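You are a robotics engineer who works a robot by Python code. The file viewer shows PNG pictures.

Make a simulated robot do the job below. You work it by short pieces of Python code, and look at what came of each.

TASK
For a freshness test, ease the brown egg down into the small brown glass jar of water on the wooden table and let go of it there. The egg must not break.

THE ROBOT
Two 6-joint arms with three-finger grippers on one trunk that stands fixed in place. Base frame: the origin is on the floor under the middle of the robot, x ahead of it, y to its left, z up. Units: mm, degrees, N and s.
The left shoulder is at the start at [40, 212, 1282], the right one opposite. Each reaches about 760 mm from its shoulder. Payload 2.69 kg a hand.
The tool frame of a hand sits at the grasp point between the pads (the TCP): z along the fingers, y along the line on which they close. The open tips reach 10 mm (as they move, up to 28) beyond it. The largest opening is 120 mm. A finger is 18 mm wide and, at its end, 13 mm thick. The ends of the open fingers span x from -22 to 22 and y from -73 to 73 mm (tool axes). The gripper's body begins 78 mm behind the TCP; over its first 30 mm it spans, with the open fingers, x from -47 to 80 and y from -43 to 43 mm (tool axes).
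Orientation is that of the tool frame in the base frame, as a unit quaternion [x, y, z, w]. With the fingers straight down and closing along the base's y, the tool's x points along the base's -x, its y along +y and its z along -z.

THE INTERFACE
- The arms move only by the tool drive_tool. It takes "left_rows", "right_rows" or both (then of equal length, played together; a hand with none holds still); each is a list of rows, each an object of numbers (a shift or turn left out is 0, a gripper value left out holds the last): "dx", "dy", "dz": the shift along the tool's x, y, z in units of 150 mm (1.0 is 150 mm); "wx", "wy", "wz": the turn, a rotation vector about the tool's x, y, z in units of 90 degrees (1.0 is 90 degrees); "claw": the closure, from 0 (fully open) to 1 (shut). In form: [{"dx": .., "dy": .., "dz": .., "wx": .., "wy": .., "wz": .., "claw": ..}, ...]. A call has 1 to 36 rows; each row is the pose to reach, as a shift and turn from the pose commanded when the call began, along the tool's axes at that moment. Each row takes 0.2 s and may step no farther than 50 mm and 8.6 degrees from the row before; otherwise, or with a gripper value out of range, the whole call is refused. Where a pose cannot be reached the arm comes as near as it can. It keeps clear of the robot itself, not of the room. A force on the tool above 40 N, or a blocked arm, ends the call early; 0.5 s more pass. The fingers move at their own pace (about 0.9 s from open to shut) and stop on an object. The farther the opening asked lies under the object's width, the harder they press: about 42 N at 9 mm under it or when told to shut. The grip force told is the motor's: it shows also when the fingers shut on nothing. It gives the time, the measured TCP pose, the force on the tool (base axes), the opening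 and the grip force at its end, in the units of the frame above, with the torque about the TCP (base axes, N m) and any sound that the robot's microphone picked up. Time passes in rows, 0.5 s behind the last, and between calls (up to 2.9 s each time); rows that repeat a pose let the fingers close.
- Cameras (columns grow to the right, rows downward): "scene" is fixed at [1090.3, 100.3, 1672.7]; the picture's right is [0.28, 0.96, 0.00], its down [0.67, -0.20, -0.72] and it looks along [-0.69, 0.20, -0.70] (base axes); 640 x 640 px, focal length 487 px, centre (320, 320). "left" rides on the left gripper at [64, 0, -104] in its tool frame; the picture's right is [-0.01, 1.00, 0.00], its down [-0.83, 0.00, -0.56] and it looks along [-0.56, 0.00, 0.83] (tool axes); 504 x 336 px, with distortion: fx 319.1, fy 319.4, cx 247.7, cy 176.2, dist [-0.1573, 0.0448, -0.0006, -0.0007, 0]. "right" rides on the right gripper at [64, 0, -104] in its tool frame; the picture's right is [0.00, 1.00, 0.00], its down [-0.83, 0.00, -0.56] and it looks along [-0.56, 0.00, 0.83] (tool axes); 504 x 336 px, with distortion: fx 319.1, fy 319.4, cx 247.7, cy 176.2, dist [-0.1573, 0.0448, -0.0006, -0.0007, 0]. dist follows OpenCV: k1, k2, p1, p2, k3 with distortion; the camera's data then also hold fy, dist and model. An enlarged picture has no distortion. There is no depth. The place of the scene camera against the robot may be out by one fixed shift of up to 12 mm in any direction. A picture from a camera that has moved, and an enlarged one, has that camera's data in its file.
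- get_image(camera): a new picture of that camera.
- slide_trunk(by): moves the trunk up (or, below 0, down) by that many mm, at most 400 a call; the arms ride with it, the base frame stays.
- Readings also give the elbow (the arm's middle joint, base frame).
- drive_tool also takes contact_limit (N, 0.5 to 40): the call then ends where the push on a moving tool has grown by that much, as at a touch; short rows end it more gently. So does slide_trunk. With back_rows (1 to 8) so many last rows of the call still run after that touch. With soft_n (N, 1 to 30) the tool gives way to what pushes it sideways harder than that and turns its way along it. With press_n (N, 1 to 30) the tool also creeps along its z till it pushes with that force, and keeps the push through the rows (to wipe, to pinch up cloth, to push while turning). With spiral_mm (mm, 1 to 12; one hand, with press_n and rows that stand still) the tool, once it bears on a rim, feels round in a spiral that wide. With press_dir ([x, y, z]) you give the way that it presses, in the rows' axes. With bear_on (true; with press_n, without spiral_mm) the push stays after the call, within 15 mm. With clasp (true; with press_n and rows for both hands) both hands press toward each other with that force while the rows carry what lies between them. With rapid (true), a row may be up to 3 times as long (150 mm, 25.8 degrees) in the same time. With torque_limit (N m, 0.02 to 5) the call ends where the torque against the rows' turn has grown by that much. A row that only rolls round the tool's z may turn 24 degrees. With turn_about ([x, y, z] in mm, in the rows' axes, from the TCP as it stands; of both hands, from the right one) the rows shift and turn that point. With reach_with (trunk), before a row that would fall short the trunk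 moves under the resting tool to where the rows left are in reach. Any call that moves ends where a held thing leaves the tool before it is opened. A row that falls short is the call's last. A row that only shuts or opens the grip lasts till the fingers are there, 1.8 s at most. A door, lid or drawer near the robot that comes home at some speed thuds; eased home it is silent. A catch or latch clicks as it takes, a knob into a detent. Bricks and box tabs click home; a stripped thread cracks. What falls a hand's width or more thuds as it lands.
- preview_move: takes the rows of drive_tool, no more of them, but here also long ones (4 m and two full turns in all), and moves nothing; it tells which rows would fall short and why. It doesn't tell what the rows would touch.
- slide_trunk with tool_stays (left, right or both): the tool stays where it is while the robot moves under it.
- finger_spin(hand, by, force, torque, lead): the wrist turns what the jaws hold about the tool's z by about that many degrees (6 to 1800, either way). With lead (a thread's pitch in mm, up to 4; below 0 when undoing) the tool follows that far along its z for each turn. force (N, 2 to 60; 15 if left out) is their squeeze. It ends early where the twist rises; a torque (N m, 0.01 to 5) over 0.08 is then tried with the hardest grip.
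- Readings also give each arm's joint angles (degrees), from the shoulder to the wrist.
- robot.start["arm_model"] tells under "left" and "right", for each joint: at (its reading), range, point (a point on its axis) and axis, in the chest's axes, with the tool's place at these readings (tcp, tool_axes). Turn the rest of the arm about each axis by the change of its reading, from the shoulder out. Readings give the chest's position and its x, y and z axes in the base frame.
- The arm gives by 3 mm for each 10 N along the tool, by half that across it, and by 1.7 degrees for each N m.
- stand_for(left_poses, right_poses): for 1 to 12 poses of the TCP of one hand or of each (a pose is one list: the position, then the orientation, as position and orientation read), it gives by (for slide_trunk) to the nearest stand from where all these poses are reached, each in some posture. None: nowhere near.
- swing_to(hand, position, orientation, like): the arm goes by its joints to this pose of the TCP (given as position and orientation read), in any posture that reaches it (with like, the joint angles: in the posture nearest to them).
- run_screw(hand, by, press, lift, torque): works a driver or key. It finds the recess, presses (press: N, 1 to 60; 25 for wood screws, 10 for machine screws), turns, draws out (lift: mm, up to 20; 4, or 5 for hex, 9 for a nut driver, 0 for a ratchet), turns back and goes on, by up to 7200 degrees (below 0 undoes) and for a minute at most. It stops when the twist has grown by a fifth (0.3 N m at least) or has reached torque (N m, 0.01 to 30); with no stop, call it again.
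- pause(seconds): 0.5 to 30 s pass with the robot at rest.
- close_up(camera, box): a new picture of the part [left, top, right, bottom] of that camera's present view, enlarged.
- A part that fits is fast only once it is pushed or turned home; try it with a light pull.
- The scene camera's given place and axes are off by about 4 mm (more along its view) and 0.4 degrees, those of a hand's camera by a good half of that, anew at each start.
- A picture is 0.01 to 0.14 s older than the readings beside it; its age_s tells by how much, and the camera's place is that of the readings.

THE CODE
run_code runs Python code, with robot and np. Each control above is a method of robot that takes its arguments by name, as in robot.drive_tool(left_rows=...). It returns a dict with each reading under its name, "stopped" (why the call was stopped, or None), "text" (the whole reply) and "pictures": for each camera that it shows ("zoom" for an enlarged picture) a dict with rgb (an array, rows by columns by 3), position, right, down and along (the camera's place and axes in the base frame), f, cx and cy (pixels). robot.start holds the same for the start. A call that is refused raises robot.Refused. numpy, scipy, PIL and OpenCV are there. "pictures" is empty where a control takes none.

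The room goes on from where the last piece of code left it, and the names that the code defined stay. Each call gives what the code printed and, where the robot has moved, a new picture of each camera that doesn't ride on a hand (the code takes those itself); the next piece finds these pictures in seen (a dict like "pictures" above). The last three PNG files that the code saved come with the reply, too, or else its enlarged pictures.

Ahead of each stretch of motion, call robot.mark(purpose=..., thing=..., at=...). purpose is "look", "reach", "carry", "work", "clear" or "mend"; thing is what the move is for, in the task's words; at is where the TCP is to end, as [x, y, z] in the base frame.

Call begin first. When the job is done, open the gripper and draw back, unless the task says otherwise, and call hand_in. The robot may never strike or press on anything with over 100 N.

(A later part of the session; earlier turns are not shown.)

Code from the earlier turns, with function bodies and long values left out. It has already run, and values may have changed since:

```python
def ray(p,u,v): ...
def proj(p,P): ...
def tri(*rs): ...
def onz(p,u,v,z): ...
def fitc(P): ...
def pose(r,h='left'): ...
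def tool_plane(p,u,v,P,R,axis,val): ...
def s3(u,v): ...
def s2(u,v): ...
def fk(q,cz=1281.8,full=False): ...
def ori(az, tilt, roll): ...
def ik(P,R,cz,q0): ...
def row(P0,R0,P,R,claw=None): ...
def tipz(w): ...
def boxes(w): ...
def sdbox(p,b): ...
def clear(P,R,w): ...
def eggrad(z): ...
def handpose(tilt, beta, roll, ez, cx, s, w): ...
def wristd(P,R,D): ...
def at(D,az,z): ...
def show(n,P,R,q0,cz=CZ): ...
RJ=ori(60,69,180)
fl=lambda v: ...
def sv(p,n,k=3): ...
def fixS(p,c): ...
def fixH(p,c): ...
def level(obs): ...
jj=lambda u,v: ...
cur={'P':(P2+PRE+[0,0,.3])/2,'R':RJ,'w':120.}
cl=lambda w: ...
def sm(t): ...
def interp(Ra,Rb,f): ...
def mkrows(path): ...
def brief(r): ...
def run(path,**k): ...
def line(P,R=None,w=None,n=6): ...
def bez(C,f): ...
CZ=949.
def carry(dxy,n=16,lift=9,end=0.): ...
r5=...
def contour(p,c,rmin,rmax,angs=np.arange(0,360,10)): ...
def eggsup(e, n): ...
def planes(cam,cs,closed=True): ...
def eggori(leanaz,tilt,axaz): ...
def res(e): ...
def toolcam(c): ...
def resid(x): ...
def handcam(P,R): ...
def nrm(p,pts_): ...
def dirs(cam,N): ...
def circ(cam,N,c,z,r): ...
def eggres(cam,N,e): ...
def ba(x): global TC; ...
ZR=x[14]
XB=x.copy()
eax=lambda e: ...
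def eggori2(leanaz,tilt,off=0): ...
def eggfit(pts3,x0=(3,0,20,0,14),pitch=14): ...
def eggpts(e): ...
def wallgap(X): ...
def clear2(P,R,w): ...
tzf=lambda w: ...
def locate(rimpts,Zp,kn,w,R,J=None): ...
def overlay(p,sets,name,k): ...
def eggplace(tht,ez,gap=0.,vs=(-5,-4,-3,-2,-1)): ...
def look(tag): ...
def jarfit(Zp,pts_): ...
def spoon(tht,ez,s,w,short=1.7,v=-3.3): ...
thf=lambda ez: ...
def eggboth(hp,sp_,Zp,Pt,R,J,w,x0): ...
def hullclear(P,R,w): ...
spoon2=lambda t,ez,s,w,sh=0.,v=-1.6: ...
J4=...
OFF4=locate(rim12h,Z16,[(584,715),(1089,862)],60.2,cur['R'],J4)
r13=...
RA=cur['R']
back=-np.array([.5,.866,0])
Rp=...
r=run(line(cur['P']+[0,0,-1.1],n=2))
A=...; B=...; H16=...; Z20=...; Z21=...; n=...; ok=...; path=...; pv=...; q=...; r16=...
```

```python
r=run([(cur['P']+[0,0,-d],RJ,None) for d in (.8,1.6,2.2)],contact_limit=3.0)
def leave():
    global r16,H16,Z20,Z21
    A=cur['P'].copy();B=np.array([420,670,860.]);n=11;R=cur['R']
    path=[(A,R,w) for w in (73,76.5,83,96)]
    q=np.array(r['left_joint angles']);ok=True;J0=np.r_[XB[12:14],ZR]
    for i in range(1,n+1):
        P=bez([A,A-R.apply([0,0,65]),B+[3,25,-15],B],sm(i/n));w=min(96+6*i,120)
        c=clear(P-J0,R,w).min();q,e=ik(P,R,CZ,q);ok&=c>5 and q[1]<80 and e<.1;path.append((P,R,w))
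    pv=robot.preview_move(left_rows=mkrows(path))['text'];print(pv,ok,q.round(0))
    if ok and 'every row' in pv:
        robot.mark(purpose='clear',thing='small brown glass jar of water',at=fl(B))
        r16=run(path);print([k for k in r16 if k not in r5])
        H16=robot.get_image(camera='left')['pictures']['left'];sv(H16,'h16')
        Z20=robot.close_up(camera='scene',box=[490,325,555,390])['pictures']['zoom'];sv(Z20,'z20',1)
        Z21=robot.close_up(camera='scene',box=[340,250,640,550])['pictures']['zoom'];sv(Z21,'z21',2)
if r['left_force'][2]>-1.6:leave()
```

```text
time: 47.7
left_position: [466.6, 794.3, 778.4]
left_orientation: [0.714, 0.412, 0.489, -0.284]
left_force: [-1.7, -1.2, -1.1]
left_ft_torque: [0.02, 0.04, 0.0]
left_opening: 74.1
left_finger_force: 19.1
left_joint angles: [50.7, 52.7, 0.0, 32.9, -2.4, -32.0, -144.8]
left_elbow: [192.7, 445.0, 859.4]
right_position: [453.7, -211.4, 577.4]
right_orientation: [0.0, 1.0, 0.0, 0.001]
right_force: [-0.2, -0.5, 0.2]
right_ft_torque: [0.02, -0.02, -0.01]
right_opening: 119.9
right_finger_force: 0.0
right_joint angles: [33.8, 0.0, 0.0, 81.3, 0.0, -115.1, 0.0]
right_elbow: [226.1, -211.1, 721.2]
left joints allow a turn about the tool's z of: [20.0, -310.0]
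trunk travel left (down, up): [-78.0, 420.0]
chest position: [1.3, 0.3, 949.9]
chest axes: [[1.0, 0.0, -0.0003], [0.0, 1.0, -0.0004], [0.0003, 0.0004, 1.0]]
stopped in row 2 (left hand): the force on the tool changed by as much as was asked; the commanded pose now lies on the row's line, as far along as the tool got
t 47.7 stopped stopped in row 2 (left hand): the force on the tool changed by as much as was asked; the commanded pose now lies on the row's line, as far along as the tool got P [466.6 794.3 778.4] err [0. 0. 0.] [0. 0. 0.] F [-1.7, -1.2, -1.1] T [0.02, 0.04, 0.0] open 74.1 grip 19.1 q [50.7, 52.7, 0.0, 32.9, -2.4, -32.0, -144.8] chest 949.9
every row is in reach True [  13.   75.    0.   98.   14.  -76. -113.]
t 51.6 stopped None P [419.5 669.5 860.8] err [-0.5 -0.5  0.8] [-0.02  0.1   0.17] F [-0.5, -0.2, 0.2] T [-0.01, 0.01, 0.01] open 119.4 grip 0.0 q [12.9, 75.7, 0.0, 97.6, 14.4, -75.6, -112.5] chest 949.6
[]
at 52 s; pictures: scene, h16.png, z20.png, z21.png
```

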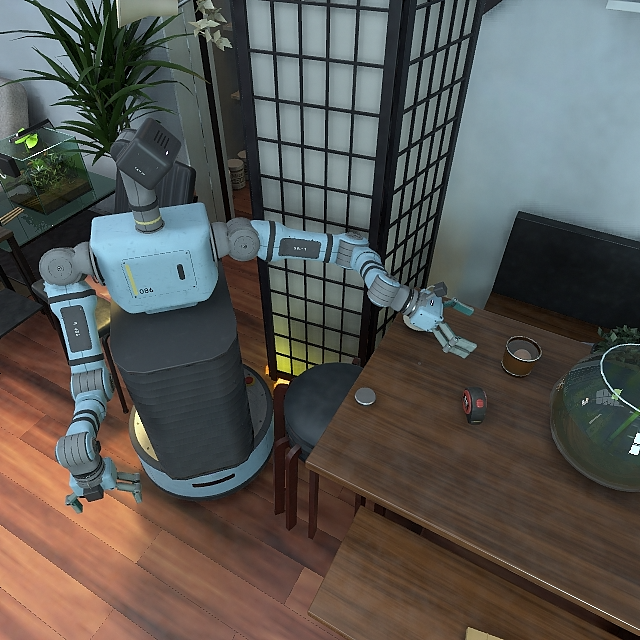

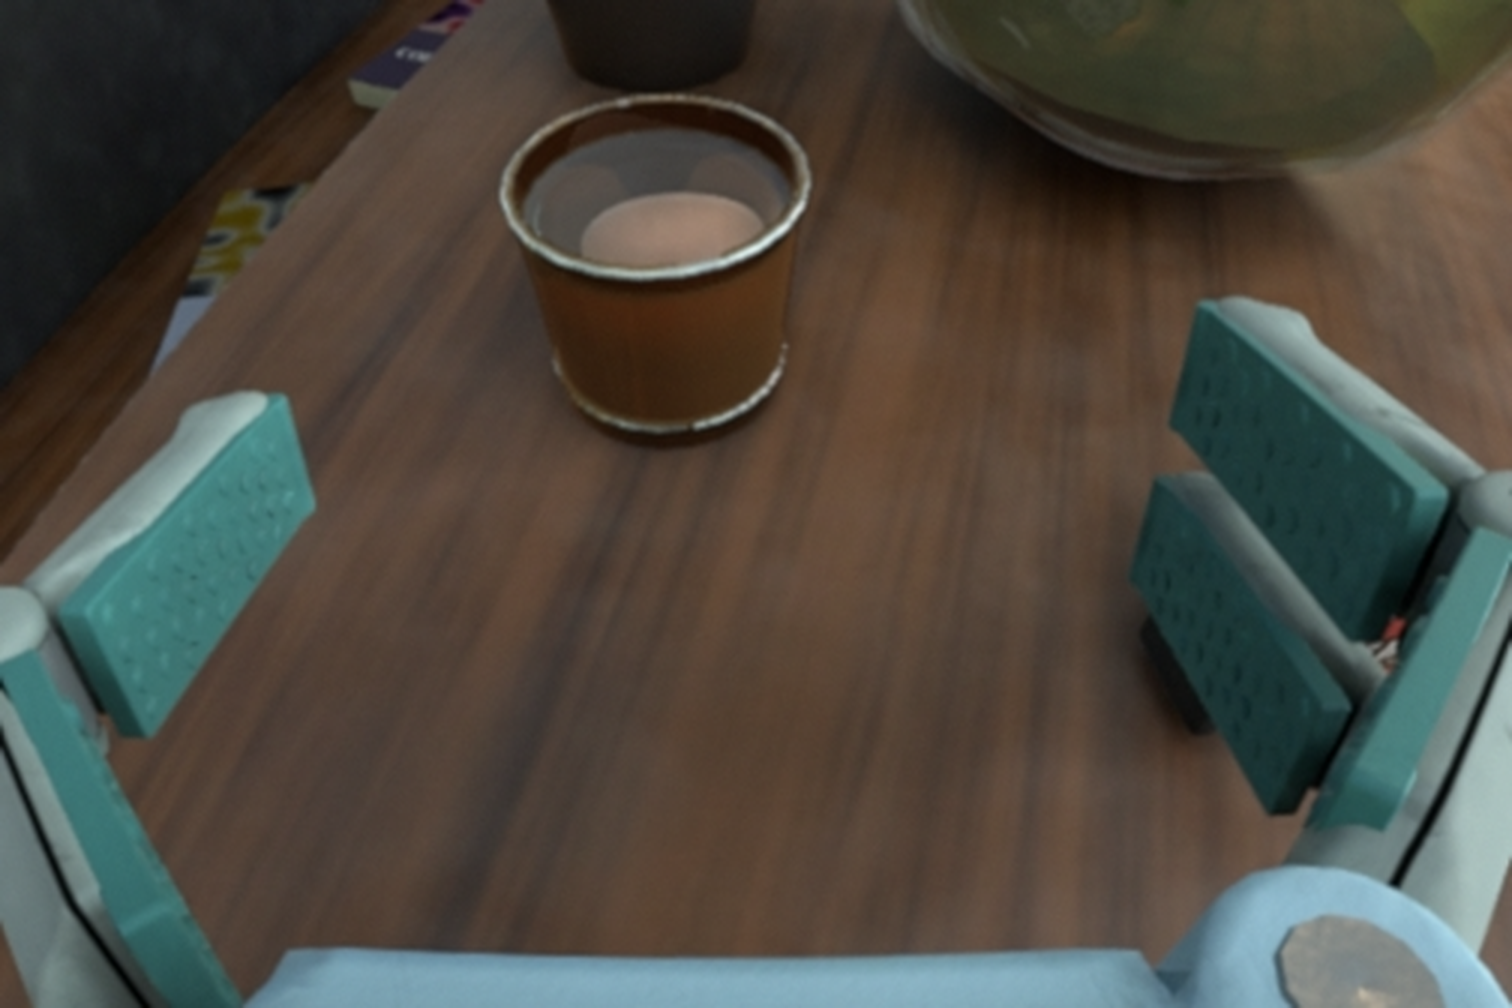

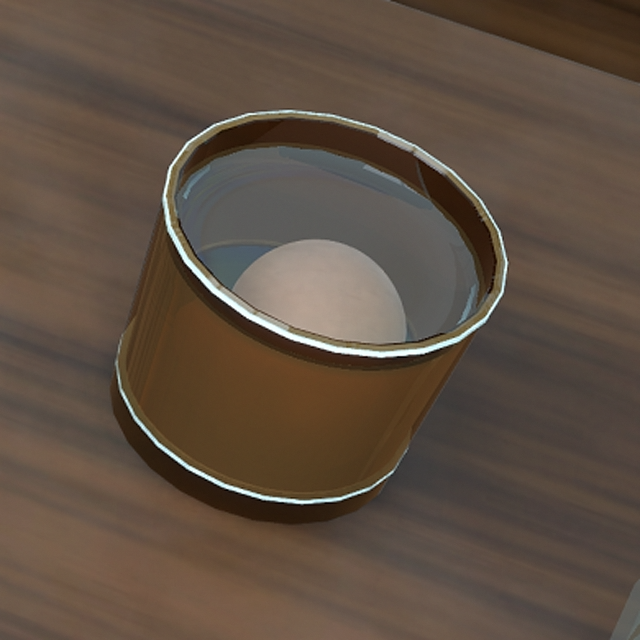

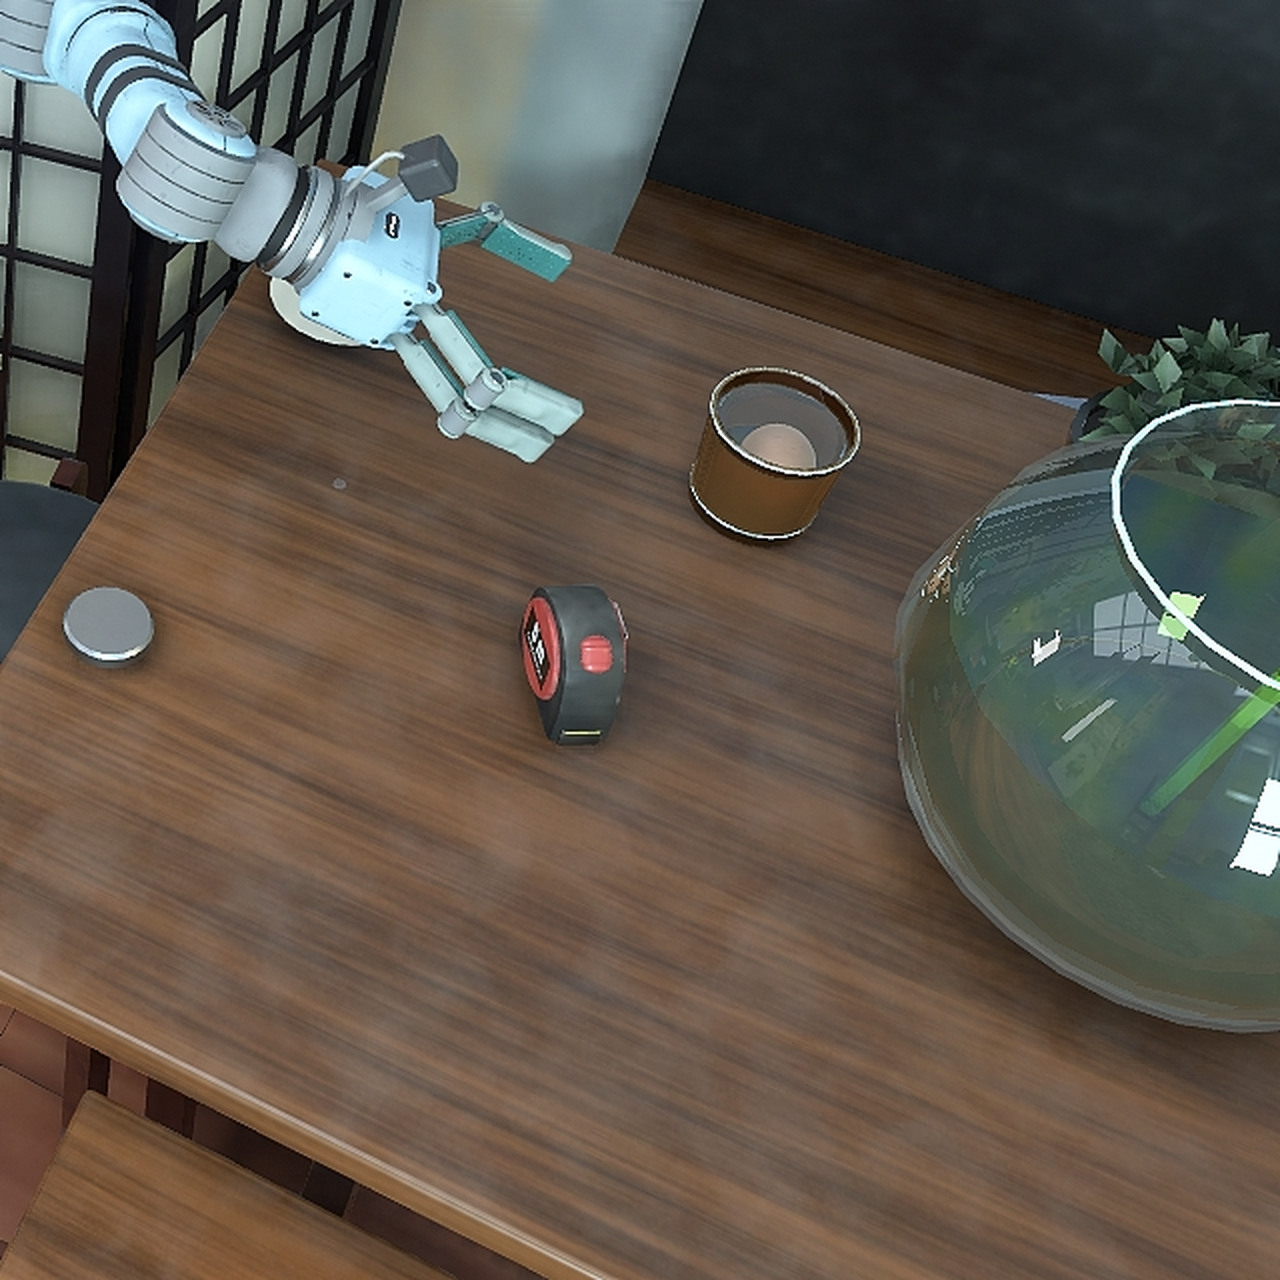

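Request:
hand_in()

```text
Handed in.
```

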